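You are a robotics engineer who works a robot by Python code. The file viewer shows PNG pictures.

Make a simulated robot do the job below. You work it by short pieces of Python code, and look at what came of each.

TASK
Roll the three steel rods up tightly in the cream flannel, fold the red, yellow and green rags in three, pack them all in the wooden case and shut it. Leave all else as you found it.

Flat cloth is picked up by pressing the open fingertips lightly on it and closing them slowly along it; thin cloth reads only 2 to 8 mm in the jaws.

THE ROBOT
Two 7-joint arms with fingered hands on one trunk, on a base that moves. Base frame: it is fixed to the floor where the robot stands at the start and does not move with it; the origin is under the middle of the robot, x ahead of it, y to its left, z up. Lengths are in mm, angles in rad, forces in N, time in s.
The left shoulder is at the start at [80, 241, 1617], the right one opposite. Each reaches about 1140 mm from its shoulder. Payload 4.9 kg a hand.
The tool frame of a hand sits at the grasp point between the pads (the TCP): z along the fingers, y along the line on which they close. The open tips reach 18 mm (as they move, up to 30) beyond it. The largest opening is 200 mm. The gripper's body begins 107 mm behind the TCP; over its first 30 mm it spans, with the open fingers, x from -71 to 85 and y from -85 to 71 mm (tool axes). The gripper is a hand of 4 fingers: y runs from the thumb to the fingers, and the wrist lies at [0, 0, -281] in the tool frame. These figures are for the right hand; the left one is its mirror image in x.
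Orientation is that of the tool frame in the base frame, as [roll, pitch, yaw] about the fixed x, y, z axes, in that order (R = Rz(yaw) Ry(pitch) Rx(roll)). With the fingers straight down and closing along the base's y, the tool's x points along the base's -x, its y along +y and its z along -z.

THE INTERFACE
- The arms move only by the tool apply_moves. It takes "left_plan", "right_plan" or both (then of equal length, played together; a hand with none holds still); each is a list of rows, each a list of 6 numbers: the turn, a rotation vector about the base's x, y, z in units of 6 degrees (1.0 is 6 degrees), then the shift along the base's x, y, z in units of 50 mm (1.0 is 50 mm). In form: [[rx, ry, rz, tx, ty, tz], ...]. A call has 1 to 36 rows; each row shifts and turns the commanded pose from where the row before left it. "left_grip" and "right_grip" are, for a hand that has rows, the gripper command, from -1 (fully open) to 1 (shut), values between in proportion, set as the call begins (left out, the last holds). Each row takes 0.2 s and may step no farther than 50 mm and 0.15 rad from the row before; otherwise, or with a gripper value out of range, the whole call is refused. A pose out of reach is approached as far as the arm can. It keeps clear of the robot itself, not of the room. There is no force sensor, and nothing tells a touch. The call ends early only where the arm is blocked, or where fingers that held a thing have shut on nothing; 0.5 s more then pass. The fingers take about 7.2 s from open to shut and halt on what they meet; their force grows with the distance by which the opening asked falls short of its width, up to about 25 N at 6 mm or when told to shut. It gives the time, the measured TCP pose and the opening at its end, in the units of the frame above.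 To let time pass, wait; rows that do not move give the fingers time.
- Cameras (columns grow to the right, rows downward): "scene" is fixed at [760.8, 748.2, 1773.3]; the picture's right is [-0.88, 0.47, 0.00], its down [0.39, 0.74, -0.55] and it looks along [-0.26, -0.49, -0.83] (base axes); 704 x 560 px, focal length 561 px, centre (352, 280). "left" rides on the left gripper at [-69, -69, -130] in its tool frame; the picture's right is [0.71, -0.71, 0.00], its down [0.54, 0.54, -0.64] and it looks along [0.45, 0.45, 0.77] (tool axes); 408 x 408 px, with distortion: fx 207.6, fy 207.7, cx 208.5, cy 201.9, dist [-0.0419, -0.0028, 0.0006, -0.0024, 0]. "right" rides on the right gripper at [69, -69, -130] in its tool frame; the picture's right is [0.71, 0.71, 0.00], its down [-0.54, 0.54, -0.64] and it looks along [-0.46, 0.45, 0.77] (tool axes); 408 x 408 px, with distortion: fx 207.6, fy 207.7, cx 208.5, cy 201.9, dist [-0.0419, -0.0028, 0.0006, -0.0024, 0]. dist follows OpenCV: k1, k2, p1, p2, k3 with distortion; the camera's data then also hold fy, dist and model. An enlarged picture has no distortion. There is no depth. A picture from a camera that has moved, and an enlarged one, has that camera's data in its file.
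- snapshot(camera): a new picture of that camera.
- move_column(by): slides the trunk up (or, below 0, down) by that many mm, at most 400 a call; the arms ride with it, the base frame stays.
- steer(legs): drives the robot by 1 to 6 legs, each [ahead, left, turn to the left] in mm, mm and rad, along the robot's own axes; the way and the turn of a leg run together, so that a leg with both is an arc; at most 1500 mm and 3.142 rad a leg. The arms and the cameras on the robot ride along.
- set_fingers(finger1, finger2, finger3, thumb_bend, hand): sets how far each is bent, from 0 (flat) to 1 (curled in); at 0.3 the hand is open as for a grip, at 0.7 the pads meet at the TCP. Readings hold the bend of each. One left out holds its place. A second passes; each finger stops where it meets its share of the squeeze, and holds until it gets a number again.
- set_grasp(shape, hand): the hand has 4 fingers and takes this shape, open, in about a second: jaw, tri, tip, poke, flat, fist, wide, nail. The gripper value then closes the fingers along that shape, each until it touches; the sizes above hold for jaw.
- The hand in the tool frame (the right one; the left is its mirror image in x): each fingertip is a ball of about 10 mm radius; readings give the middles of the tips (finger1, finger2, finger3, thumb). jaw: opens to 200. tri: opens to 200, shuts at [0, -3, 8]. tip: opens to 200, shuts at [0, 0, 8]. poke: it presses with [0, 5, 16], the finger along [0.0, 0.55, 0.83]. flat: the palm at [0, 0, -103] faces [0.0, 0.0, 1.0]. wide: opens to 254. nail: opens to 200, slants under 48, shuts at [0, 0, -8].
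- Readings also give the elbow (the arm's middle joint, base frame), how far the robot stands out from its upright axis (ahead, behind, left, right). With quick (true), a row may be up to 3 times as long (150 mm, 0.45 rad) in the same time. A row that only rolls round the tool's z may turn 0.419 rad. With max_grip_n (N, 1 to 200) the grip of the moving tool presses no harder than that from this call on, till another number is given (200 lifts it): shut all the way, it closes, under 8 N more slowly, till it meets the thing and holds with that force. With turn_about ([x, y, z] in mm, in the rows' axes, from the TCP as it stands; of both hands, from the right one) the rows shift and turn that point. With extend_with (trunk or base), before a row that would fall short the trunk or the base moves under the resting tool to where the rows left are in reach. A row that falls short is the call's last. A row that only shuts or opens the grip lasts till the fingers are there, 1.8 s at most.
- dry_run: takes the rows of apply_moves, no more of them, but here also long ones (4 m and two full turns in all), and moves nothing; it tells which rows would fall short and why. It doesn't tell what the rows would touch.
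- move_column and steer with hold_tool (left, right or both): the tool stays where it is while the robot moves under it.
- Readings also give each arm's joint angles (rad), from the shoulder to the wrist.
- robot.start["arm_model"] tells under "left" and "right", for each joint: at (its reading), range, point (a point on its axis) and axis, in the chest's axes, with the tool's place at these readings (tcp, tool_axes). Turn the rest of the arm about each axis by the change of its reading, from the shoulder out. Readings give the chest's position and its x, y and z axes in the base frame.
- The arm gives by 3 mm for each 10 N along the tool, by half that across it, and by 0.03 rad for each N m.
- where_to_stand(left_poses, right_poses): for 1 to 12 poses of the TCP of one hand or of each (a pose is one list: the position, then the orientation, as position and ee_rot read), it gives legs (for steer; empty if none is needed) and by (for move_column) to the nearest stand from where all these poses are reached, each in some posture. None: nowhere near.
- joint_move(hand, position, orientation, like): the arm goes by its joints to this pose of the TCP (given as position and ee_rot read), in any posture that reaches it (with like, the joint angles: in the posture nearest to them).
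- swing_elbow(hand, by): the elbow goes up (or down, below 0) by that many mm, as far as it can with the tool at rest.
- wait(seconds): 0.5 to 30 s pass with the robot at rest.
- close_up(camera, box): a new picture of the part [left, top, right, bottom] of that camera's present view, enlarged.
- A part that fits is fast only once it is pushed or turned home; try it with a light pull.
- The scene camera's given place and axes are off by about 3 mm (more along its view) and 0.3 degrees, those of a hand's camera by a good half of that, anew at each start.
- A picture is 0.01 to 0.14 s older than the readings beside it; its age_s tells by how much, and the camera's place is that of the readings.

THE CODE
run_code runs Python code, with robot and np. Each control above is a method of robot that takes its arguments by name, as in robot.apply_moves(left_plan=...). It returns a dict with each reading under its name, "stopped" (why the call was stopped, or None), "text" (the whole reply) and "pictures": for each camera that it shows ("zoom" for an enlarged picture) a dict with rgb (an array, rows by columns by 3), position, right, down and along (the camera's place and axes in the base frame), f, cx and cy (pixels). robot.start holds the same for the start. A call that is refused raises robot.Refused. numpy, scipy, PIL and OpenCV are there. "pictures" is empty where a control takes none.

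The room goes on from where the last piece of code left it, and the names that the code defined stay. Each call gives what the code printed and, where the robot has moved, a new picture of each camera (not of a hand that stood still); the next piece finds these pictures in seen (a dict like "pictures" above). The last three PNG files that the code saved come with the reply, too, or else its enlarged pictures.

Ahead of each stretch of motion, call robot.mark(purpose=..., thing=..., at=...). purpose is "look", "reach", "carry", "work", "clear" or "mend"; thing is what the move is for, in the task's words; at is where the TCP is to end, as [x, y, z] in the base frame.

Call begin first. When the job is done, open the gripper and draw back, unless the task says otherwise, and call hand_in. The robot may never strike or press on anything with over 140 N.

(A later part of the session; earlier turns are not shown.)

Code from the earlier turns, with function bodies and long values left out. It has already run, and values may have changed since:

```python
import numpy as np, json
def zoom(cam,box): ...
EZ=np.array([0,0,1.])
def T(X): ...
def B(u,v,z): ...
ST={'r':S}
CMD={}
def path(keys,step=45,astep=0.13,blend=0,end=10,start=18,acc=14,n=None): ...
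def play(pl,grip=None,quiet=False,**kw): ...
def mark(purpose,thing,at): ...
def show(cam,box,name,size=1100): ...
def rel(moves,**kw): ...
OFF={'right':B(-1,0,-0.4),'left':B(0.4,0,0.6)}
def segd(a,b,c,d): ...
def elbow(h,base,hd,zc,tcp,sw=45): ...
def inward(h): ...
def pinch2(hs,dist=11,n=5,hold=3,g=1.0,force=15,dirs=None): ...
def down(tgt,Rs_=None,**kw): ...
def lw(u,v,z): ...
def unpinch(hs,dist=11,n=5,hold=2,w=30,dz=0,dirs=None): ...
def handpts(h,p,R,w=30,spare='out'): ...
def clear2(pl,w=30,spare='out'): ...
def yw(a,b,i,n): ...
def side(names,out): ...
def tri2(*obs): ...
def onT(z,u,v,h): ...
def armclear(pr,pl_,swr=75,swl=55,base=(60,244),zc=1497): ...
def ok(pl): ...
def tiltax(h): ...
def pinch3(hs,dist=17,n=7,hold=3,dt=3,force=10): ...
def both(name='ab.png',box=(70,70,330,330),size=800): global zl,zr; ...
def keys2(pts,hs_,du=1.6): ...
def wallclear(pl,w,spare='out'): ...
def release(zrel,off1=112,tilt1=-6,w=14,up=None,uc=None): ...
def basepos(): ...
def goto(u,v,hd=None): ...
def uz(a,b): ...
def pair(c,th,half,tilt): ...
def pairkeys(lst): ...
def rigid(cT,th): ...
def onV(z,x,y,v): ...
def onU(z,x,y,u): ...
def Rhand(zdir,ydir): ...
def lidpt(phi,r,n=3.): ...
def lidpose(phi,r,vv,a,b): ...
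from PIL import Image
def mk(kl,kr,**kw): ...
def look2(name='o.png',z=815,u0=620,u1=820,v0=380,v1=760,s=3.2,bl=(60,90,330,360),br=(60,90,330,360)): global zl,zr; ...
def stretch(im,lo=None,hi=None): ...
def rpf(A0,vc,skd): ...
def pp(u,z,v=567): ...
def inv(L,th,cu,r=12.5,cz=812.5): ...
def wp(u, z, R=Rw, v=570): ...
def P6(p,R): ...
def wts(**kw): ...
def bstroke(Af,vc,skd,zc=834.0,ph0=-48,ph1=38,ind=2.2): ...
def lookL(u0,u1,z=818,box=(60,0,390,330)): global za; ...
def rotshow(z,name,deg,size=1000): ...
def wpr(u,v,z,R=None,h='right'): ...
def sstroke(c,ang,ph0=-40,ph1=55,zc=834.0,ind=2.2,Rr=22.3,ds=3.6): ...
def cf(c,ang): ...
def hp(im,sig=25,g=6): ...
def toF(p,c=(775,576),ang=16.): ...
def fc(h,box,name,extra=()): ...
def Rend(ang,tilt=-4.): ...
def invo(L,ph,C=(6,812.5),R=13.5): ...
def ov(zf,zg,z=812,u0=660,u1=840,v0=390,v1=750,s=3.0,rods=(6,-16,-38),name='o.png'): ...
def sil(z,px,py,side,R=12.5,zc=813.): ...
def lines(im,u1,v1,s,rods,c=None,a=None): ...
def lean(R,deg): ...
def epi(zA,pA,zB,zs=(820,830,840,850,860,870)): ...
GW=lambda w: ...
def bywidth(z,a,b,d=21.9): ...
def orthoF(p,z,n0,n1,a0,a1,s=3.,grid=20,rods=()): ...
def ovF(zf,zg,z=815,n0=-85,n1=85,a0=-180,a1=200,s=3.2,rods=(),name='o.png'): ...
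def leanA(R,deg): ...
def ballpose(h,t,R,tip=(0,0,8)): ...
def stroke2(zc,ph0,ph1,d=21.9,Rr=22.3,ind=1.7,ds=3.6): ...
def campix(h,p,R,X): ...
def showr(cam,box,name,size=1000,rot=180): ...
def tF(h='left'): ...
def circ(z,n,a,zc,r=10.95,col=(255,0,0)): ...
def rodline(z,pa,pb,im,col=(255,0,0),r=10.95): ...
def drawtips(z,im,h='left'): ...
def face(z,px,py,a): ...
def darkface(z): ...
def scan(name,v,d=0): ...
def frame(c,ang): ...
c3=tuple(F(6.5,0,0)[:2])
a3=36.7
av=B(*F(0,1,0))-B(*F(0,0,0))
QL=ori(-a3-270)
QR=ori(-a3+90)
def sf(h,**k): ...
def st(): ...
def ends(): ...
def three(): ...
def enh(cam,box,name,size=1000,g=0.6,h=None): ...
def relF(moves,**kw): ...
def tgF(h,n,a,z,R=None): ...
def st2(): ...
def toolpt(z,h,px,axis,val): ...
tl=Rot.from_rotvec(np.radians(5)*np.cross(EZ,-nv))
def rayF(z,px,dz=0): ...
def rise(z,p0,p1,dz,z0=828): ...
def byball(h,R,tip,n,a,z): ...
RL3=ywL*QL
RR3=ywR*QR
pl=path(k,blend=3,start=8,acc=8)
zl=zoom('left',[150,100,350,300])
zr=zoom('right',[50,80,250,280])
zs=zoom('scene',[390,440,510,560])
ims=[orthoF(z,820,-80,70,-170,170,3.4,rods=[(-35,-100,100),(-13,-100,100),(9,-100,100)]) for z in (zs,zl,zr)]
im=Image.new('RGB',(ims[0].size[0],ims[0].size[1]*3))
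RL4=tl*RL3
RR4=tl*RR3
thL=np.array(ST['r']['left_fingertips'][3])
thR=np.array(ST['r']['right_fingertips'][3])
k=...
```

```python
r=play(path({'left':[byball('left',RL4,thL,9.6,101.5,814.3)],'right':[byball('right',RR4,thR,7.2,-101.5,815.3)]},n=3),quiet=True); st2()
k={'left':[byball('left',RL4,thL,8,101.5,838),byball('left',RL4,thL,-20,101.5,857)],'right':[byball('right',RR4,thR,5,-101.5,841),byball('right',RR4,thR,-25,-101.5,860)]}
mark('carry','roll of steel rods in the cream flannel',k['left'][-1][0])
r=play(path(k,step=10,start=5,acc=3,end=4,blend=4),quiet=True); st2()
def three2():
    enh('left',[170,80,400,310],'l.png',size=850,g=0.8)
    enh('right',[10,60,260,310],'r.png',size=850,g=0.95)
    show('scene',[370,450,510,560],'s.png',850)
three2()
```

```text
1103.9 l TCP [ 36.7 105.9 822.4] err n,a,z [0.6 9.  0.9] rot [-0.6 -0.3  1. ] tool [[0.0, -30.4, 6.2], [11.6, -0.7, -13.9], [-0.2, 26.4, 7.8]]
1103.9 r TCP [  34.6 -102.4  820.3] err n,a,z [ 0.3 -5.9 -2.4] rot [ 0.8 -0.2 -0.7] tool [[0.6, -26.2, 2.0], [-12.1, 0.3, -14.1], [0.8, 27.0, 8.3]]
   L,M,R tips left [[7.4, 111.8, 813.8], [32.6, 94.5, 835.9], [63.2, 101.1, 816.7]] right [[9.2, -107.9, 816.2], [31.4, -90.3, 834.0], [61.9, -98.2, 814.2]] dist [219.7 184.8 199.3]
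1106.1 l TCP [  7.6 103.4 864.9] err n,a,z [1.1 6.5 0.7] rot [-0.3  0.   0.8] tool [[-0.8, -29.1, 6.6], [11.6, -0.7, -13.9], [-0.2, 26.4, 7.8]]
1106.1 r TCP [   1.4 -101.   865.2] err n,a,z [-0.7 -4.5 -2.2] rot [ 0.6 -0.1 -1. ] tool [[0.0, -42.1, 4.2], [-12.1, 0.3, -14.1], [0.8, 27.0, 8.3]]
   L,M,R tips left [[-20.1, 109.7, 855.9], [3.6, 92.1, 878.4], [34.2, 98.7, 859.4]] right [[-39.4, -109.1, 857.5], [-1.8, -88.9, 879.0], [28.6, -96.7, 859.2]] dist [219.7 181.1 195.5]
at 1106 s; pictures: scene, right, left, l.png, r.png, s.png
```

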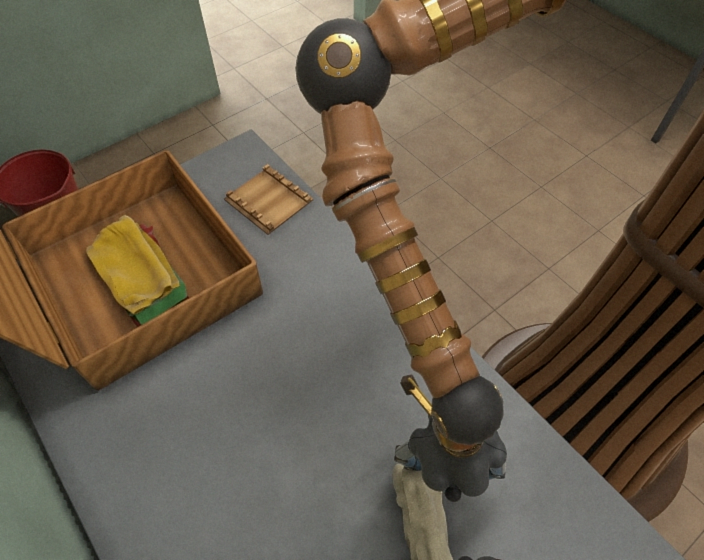

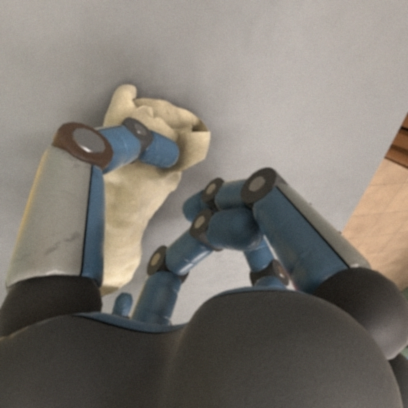

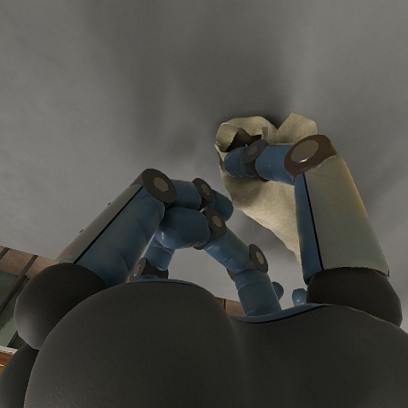

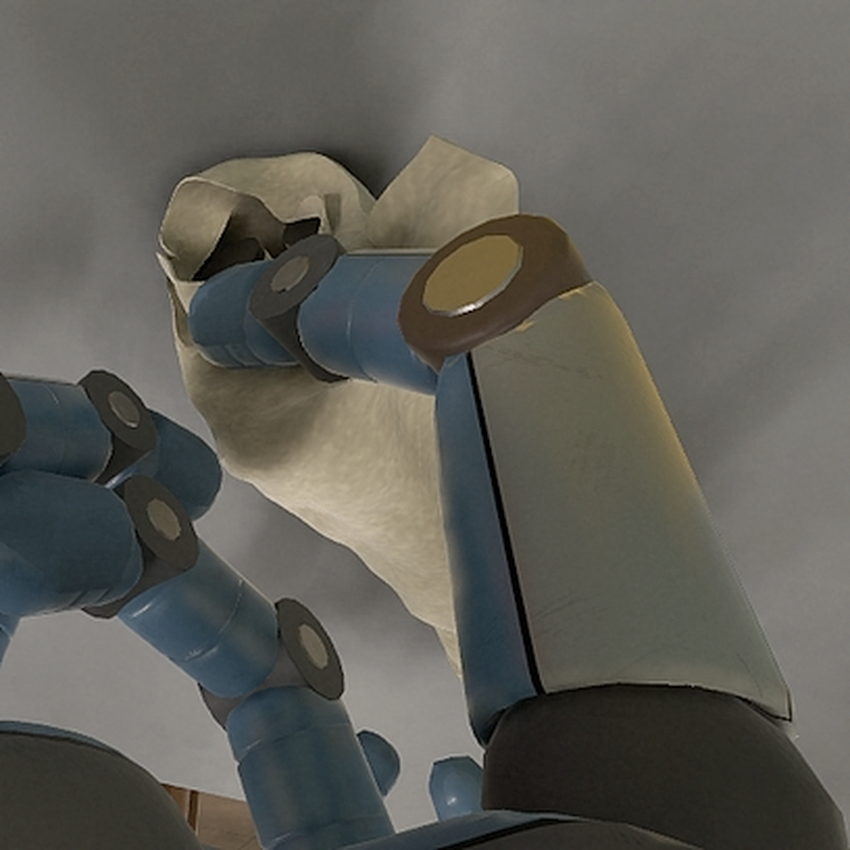

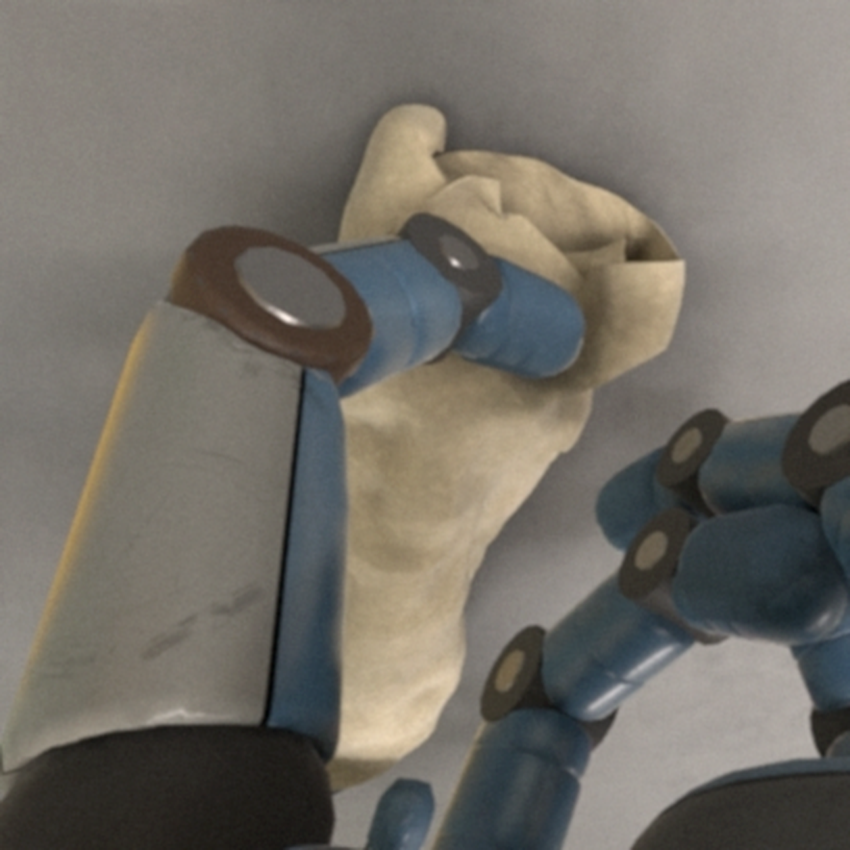

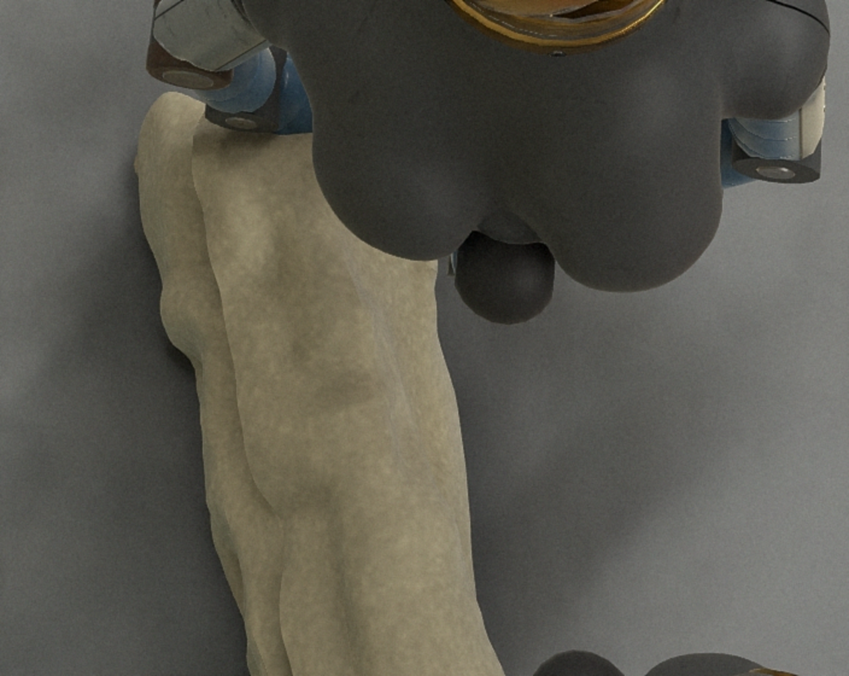

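```python
r=play(rel({'left':[(0,0,12)],'right':[(0,0,12)]},n=3),quiet=True); st2()
r=play(rel({'left':[(0,0,10)],'right':[(0,0,10)]},n=3),quiet=True); st2()
three2()
```

```text
1107.1 l TCP [  7.2 103.7 876.8] err n,a,z [0.7 6.8 0.6] rot [-0.5 -0.1  0.8] tool [[-0.8, -29.9, 5.0], [11.6, -0.7, -13.9], [-0.2, 26.4, 7.8]]
1107.1 r TCP [   1.4 -100.7  877. ] err n,a,z [-0.7 -4.2 -2.4] rot [ 0.6 -0.1 -1.1] tool [[0.0, -42.1, 4.2], [-12.1, 0.3, -14.1], [0.8, 27.0, 8.3]]
   L,M,R tips left [[-21.5, 110.2, 869.3], [3.2, 92.4, 890.3], [33.8, 99.0, 871.2]] right [[-39.4, -108.8, 869.3], [-1.8, -88.6, 890.8], [28.7, -96.3, 871.0]] dist [219.7 181.1 195.4]
1108.1 l TCP [  7.3 103.2 886.1] err n,a,z [ 0.8  6.3 -0.1] rot [-0.4  0.1  0.7] tool [[-0.8, -29.9, 5.0], [11.6, -0.7, -13.9], [-0.2, 26.4, 7.8]]
1108.1 r TCP [   1.4 -101.2  887.5] err n,a,z [-0.7 -4.7 -1.9] rot [ 0.5 -0.2 -1. ] tool [[0.0, -42.1, 4.2], [-12.1, 0.3, -14.1], [0.8, 27.0, 8.3]]
   L,M,R tips left [[-21.4, 109.6, 878.6], [3.3, 91.9, 899.6], [33.9, 98.6, 880.6]] right [[-39.5, -109.3, 879.9], [-1.8, -89.2, 901.3], [28.6, -96.9, 881.4]] dist [219.7 181.2 195.6]
at 1108 s; pictures: scene, right, left, l.png, r.png, s.png
```

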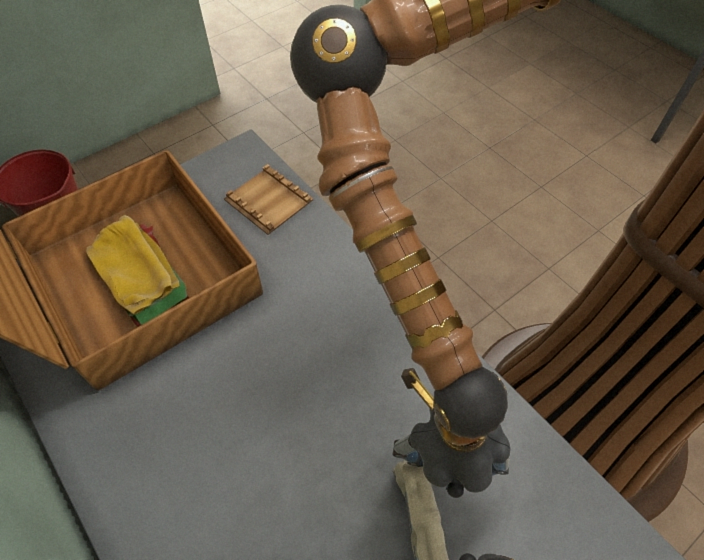

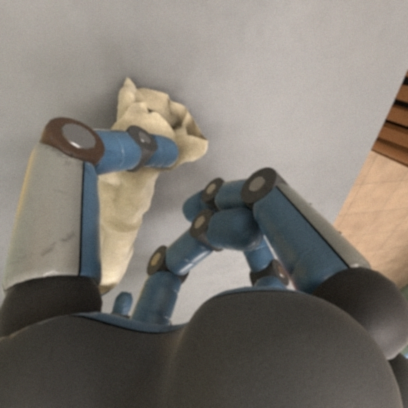

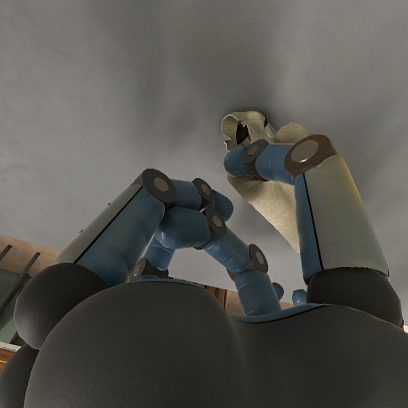

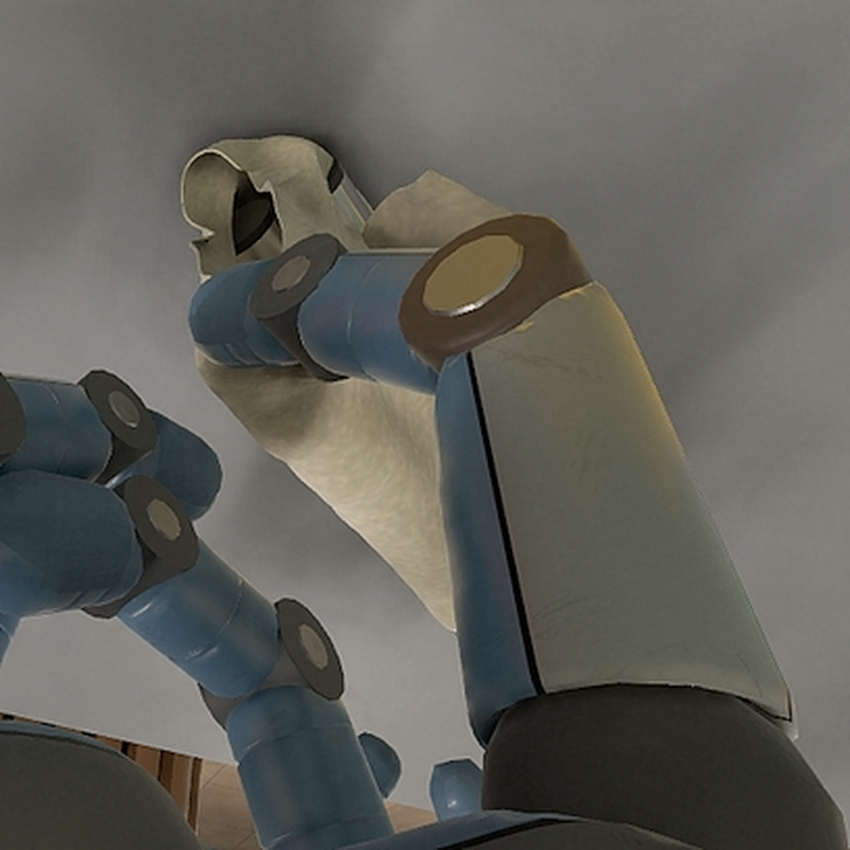

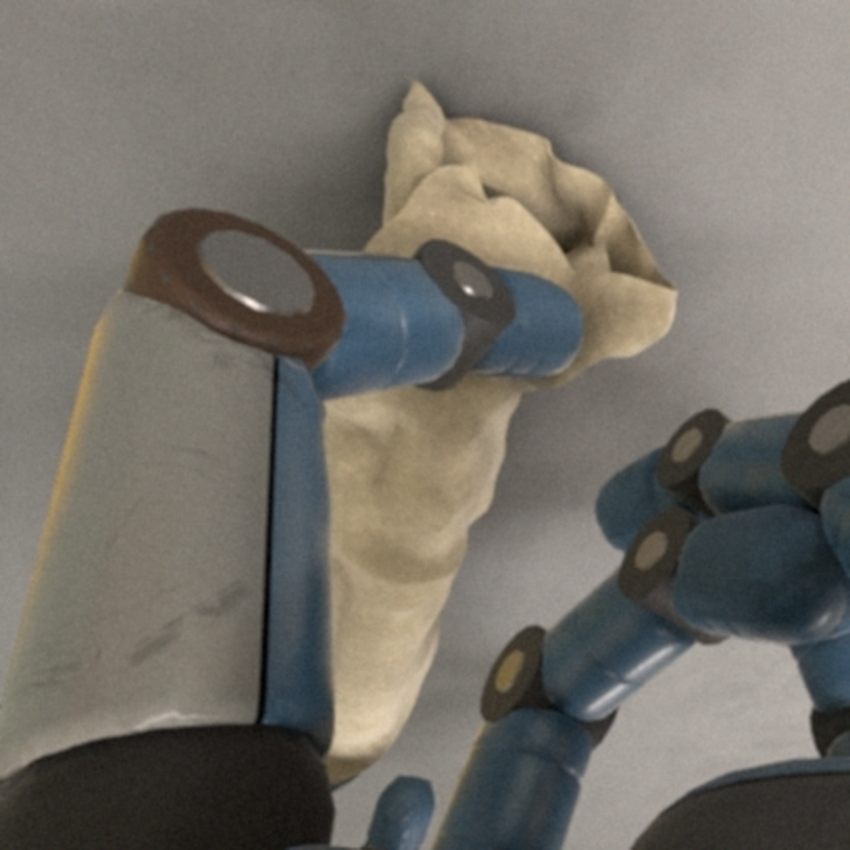

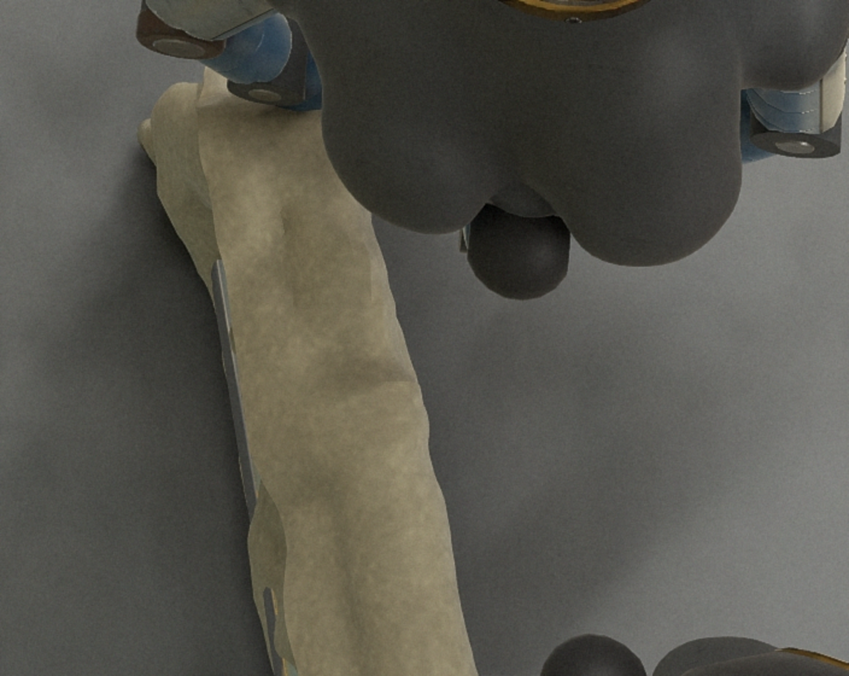

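```python
mark('mend','roll of steel rods in the cream flannel',CMD['left'][0]+B(0,0,-28))
r=play(rel({'left':[(0,0,-28)],'right':[(0,0,-28)]},n=3),quiet=True); st2()
three2()
```

```text
1109.4 l TCP [  7.1 103.2 859.4] err n,a,z [0.6 6.3 1.2] rot [-0.3  0.   0.8] tool [[-0.8, -29.9, 5.0], [11.6, -0.7, -13.9], [-0.2, 26.4, 7.8]]
1109.4 r TCP [   1.1 -101.3  859.3] err n,a,z [-1.  -4.8 -2.1] rot [ 0.7 -0.1 -1. ] tool [[0.0, -42.1, 4.2], [-12.1, 0.3, -14.1], [0.8, 27.0, 8.3]]
   L,M,R tips left [[-21.6, 109.7, 851.9], [3.0, 91.9, 872.9], [33.6, 98.5, 853.9]] right [[-39.7, -109.4, 851.7], [-2.1, -89.2, 873.1], [28.4, -97.0, 853.3]] dist [219.8 181.2 195.6]
at 1110 s; pictures: scene, right, left, l.png, r.png, s.png
```

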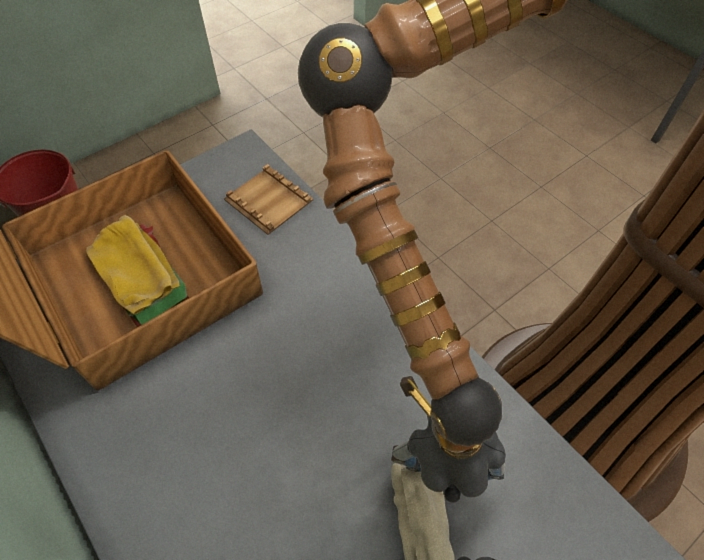

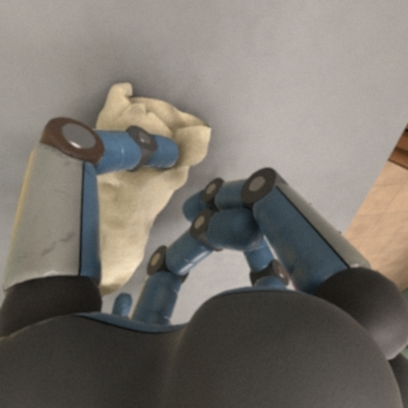

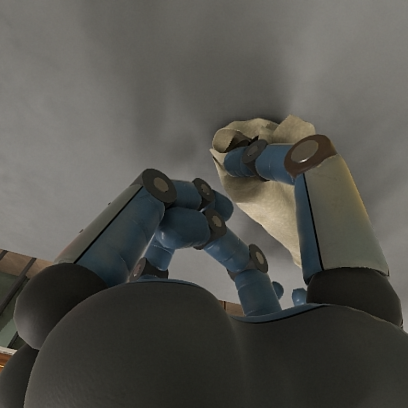

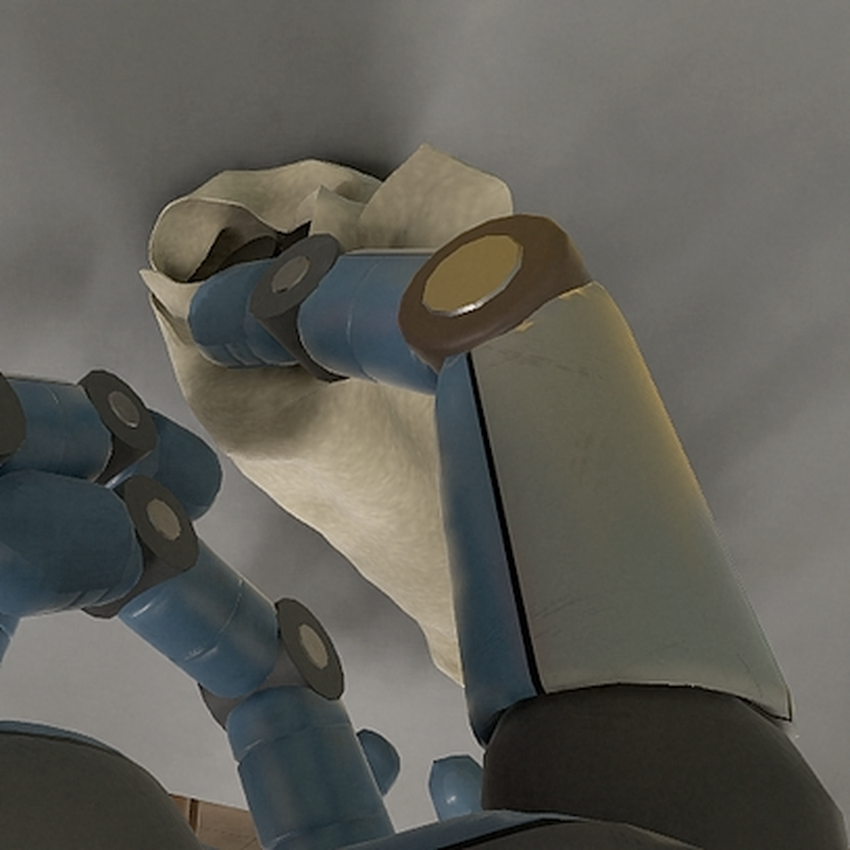

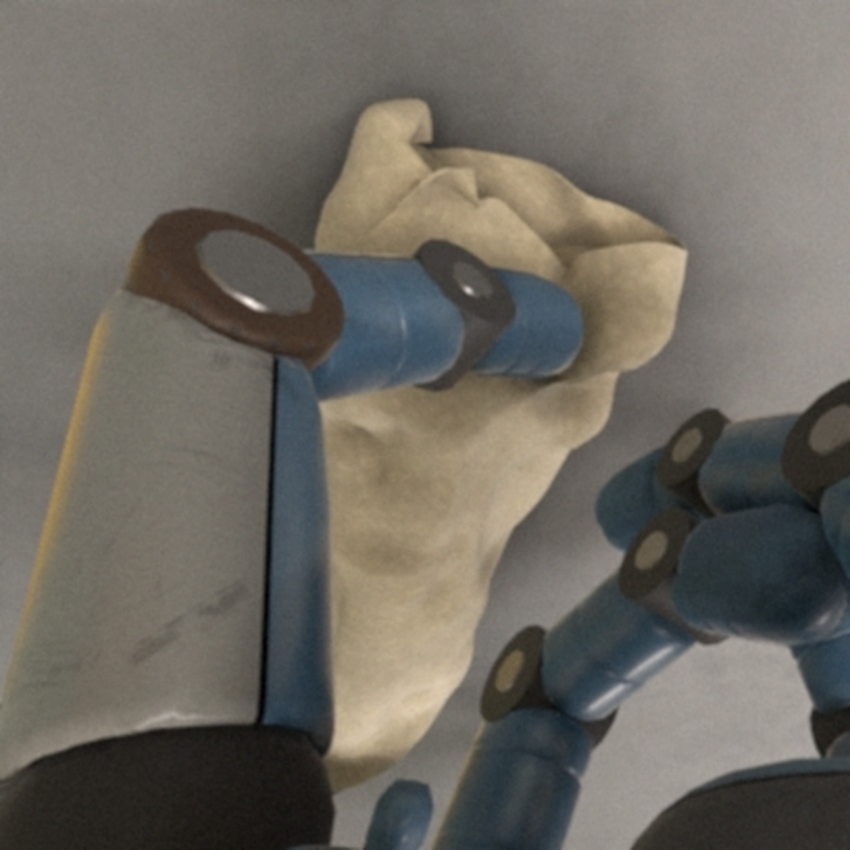

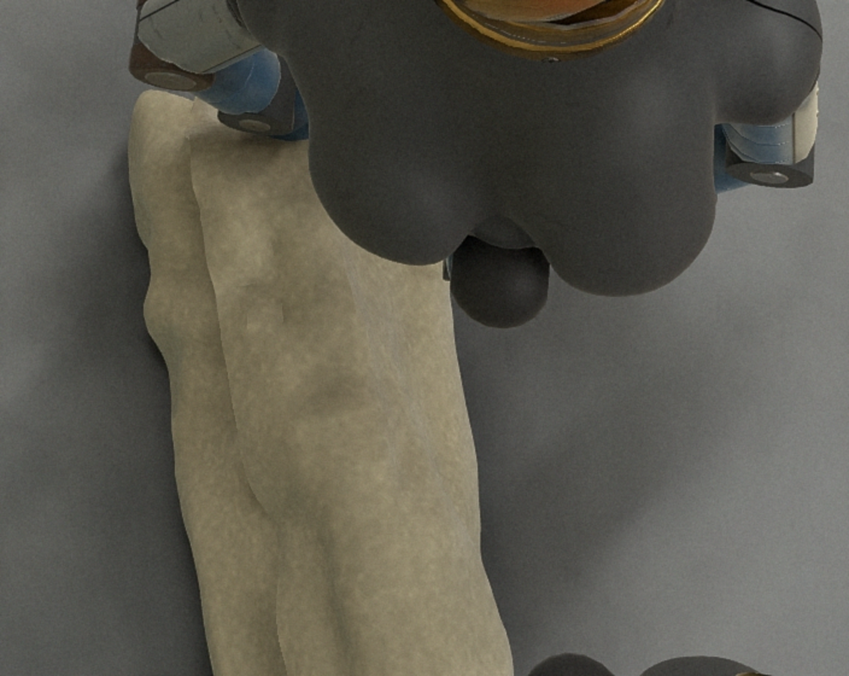

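```python
p0=robot.start['pictures']['scene']
Image.fromarray(p0['rgb']).resize((1408,1120),Image.LANCZOS).save('s.png')
z=enh('left',[195,100,295,200],'l.png',size=1000,g=0.55)
z=enh('right',[100,70,230,200],'r.png',size=1000,g=0.8)
```

```text
at 1110 s; pictures: s.png, l.png, r.png
```

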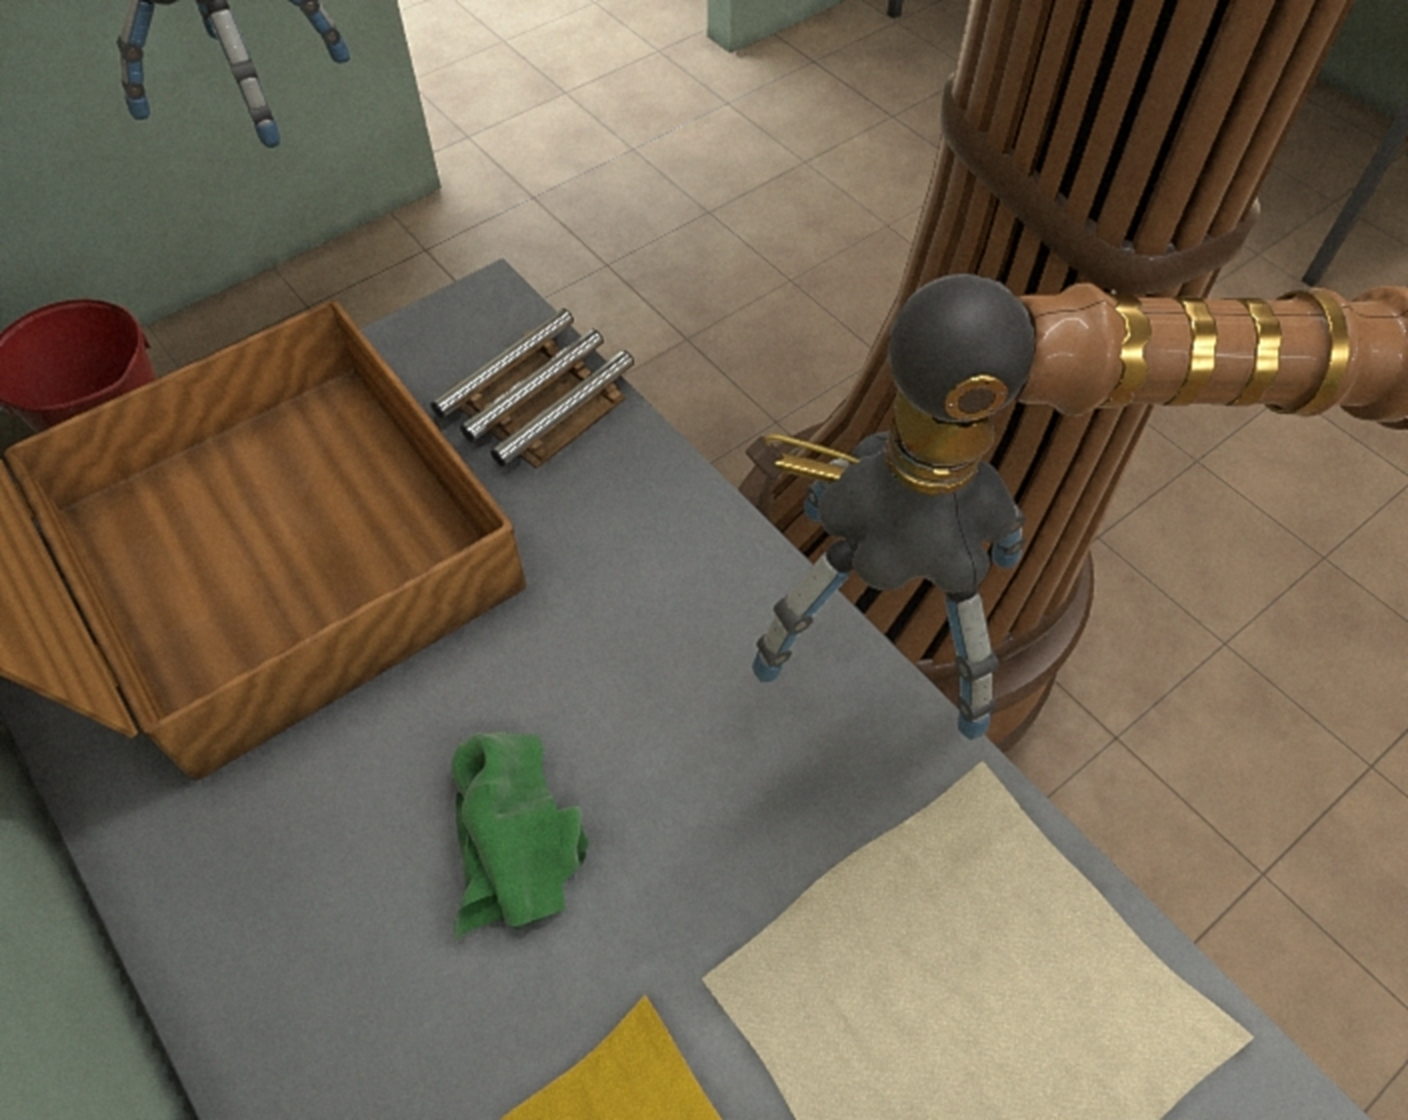

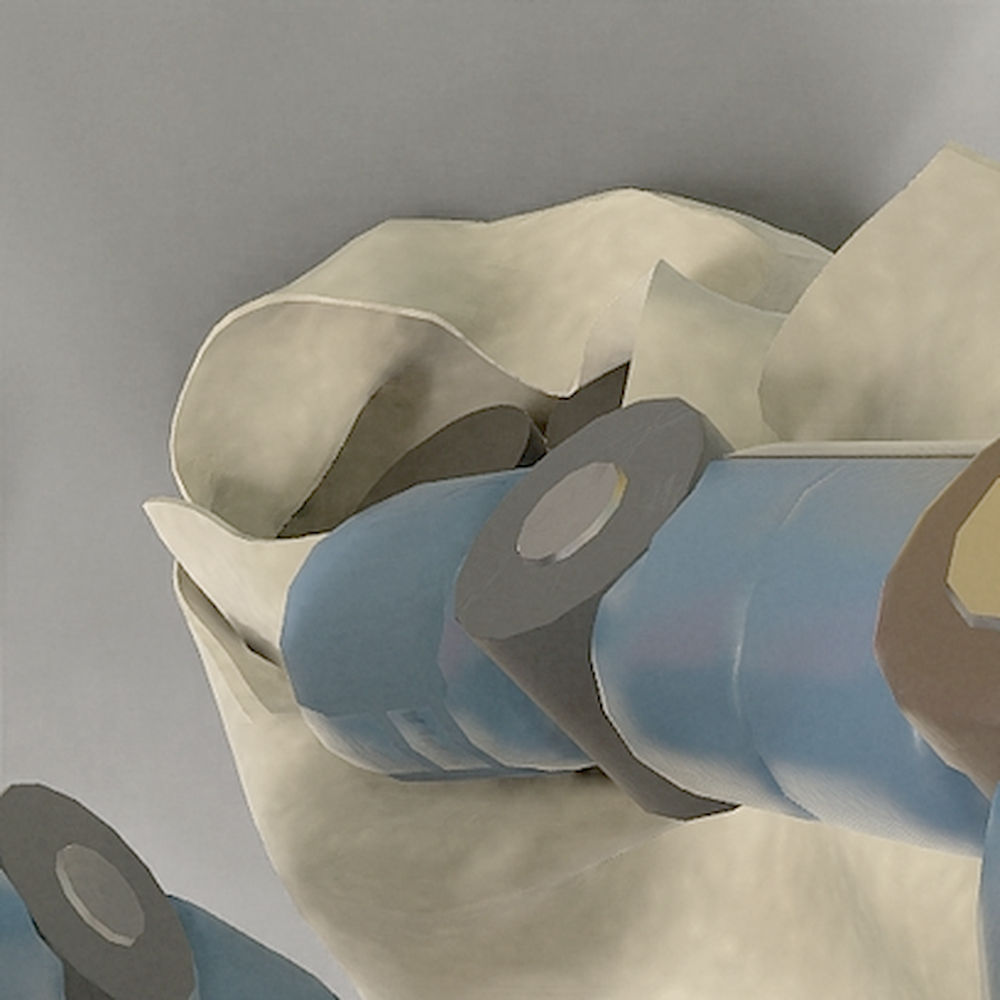

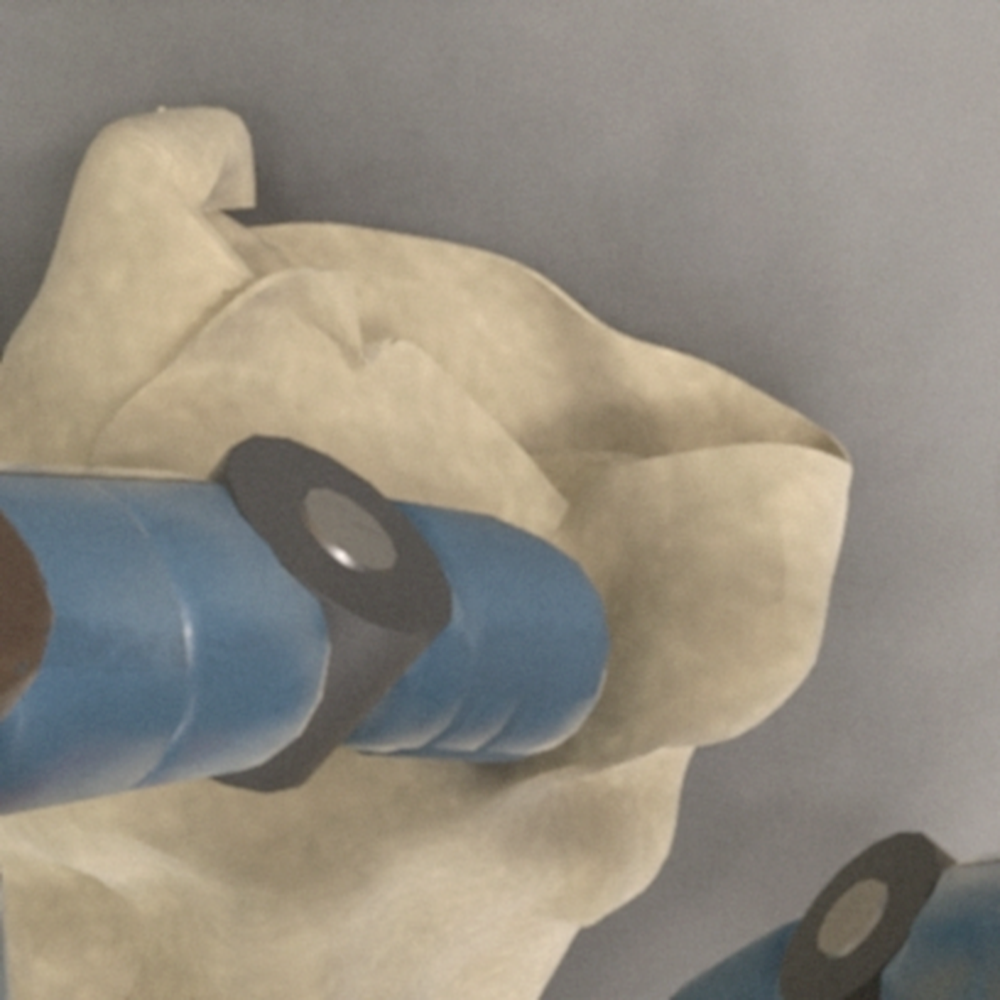

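```python
p0['k']=2
cs=[onT(p0,*q,802) for q in ((983,762),(704,979),(1253,1038))]
print(np.round(cs,0),np.linalg.norm(cs[0]-cs[1]),np.linalg.norm(cs[0]-cs[2]))
z=enh('left',[195,100,295,200],'l.png',size=1000,g=0.55); im=Image.open('l.png')
for n in (-12,-34): rodline(z,(n,100,812.5),(n-3,-100,812.5),im)
rodline(z,(-21.6,100,850),(-39.7,-100,850),im,col=(0,255,0))
im.save('l.png')
for q in ((520,410),(480,405),(530,440),(370,500),(560,400),(625,365)): print(q,np.round(toF(onT(z,*q,812.5),c3,a3),1),np.round(toF(onT(z,*q,802),c3,a3),1))
```

```text
[[416. 432. 802.]
 [739. 427. 802.]
 [416. 736. 802.]] 323.4273560473581 303.2213609240908
(520, 410) [-30.6 102.6] [-28.9  97.7]
(480, 405) [-27.8 104.9] [-25.9 100.1]
(530, 440) [-30.1  99.6] [-28.3  94.5]
(370, 500) [-15. 102.] [-12.3  97. ]
(560, 400) [-34.  101.6] [-32.5  96.6]
(625, 365) [-40.2 101.5] [-39.1  96.5]
at 1110 s; pictures: l.png
```

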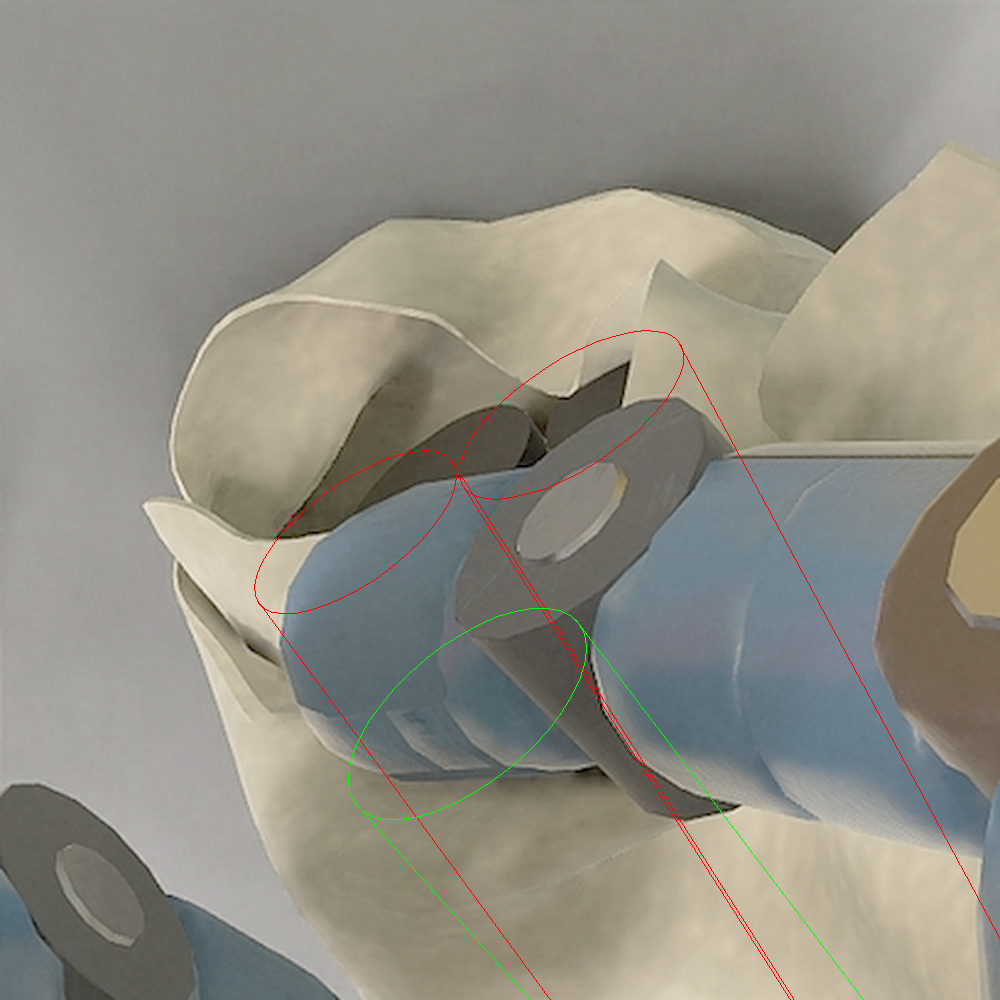

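```python
zs=show('scene',[370,450,510,560],'s.png',850)
for q in ((213,265),(228,370),(247,510),(262,600),(272,670)): print('far side of far rod at full lift',np.round(toF(onT(zs,*q,813),c3,a3),1))
for q in ((130,150),(148,300),(175,450),(212,670),(455,300),(480,500),(512,670)): print('outline now',np.round(toF(onT(zs,*q,815),c3,a3),1))
```

```text
far side of far rod at full lift [-66.5 -78.5]
far side of far rod at full lift [-64.4 -51.6]
far side of far rod at full lift [-62.  -17.1]
far side of far rod at full lift [-59.8   4.3]
far side of far rod at full lift [-58.6  20.6]
outline now [ -87.3 -108.7]
outline now [-84.8 -69.3]
outline now [-80.  -31.7]
outline now [-74.   20.5]
outline now [ -2.4 -67.8]
outline now [ -1.4 -18. ]
outline now [ 2.1 22. ]
at 1110 s; pictures: s.png
```

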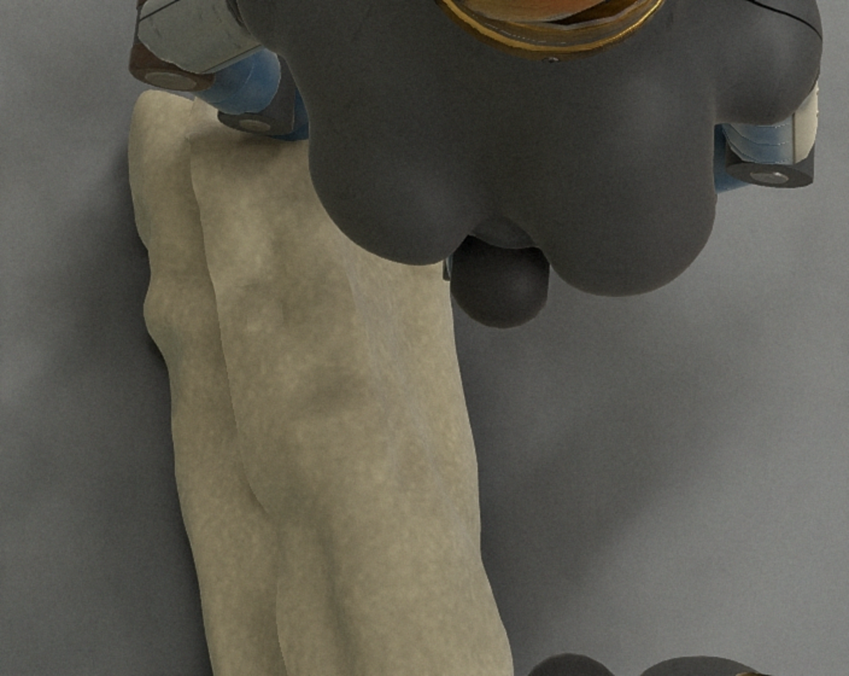

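```python
thL=np.array(ST['r']['left_fingertips'][3]); thR=np.array(ST['r']['right_fingertips'][3])
def cur(h,tip):
    p=CMD[h][0]+OFF[h]+CMD[h][1].apply(tip); return np.r_[toF(T(p),c3,a3),p[2]]
cl,cr=cur('left',thL),cur('right',thR); print(cl,cr)
wl=[(-40.7+52,846),(-40.7+59,826),(-40.7+47,815.5),(-40.7+45,813)]
k={'left':[byball('left',CMD['left'][1],thL,n,cl[1],z) for n,z in wl],'right':[byball('right',CMD['right'][1],thR,n-17.4+0.8,cr[1],z+2.2) for n,z in wl]}
mark('mend','near rod in the cream flannel',k['left'][-1][0])
r=play(path(k,step=14,start=6,acc=4,end=3,blend=3),quiet=True); st2()
three2()
```

```text
[-22.3 102.9 850.7] [ -38.8 -103.8  853.6]
1111.5 l TCP [ 34.1 103.7 822.2] err n,a,z [1.  6.8 1.7] rot [-0.4 -0.1  0.7] tool [[0.1, -27.9, 4.6], [11.6, -0.7, -13.9], [-0.2, 26.4, 7.8]]
1111.5 r TCP [  29.1 -101.   821.3] err n,a,z [ 0.4 -4.5 -1.7] rot [ 0.7 -0.1 -1. ] tool [[0.0, -42.1, 4.2], [-12.1, 0.3, -14.1], [0.8, 27.0, 8.3]]
   L,M,R tips left [[7.2, 108.8, 815.3], [30.1, 92.4, 835.7], [60.7, 99.0, 816.6]] right [[-11.8, -109.0, 813.7], [25.9, -88.9, 835.1], [56.3, -96.7, 815.3]] dist [218.6 181.3 195.8]
at 1112 s; pictures: scene, right, left, l.png, r.png, s.png
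```

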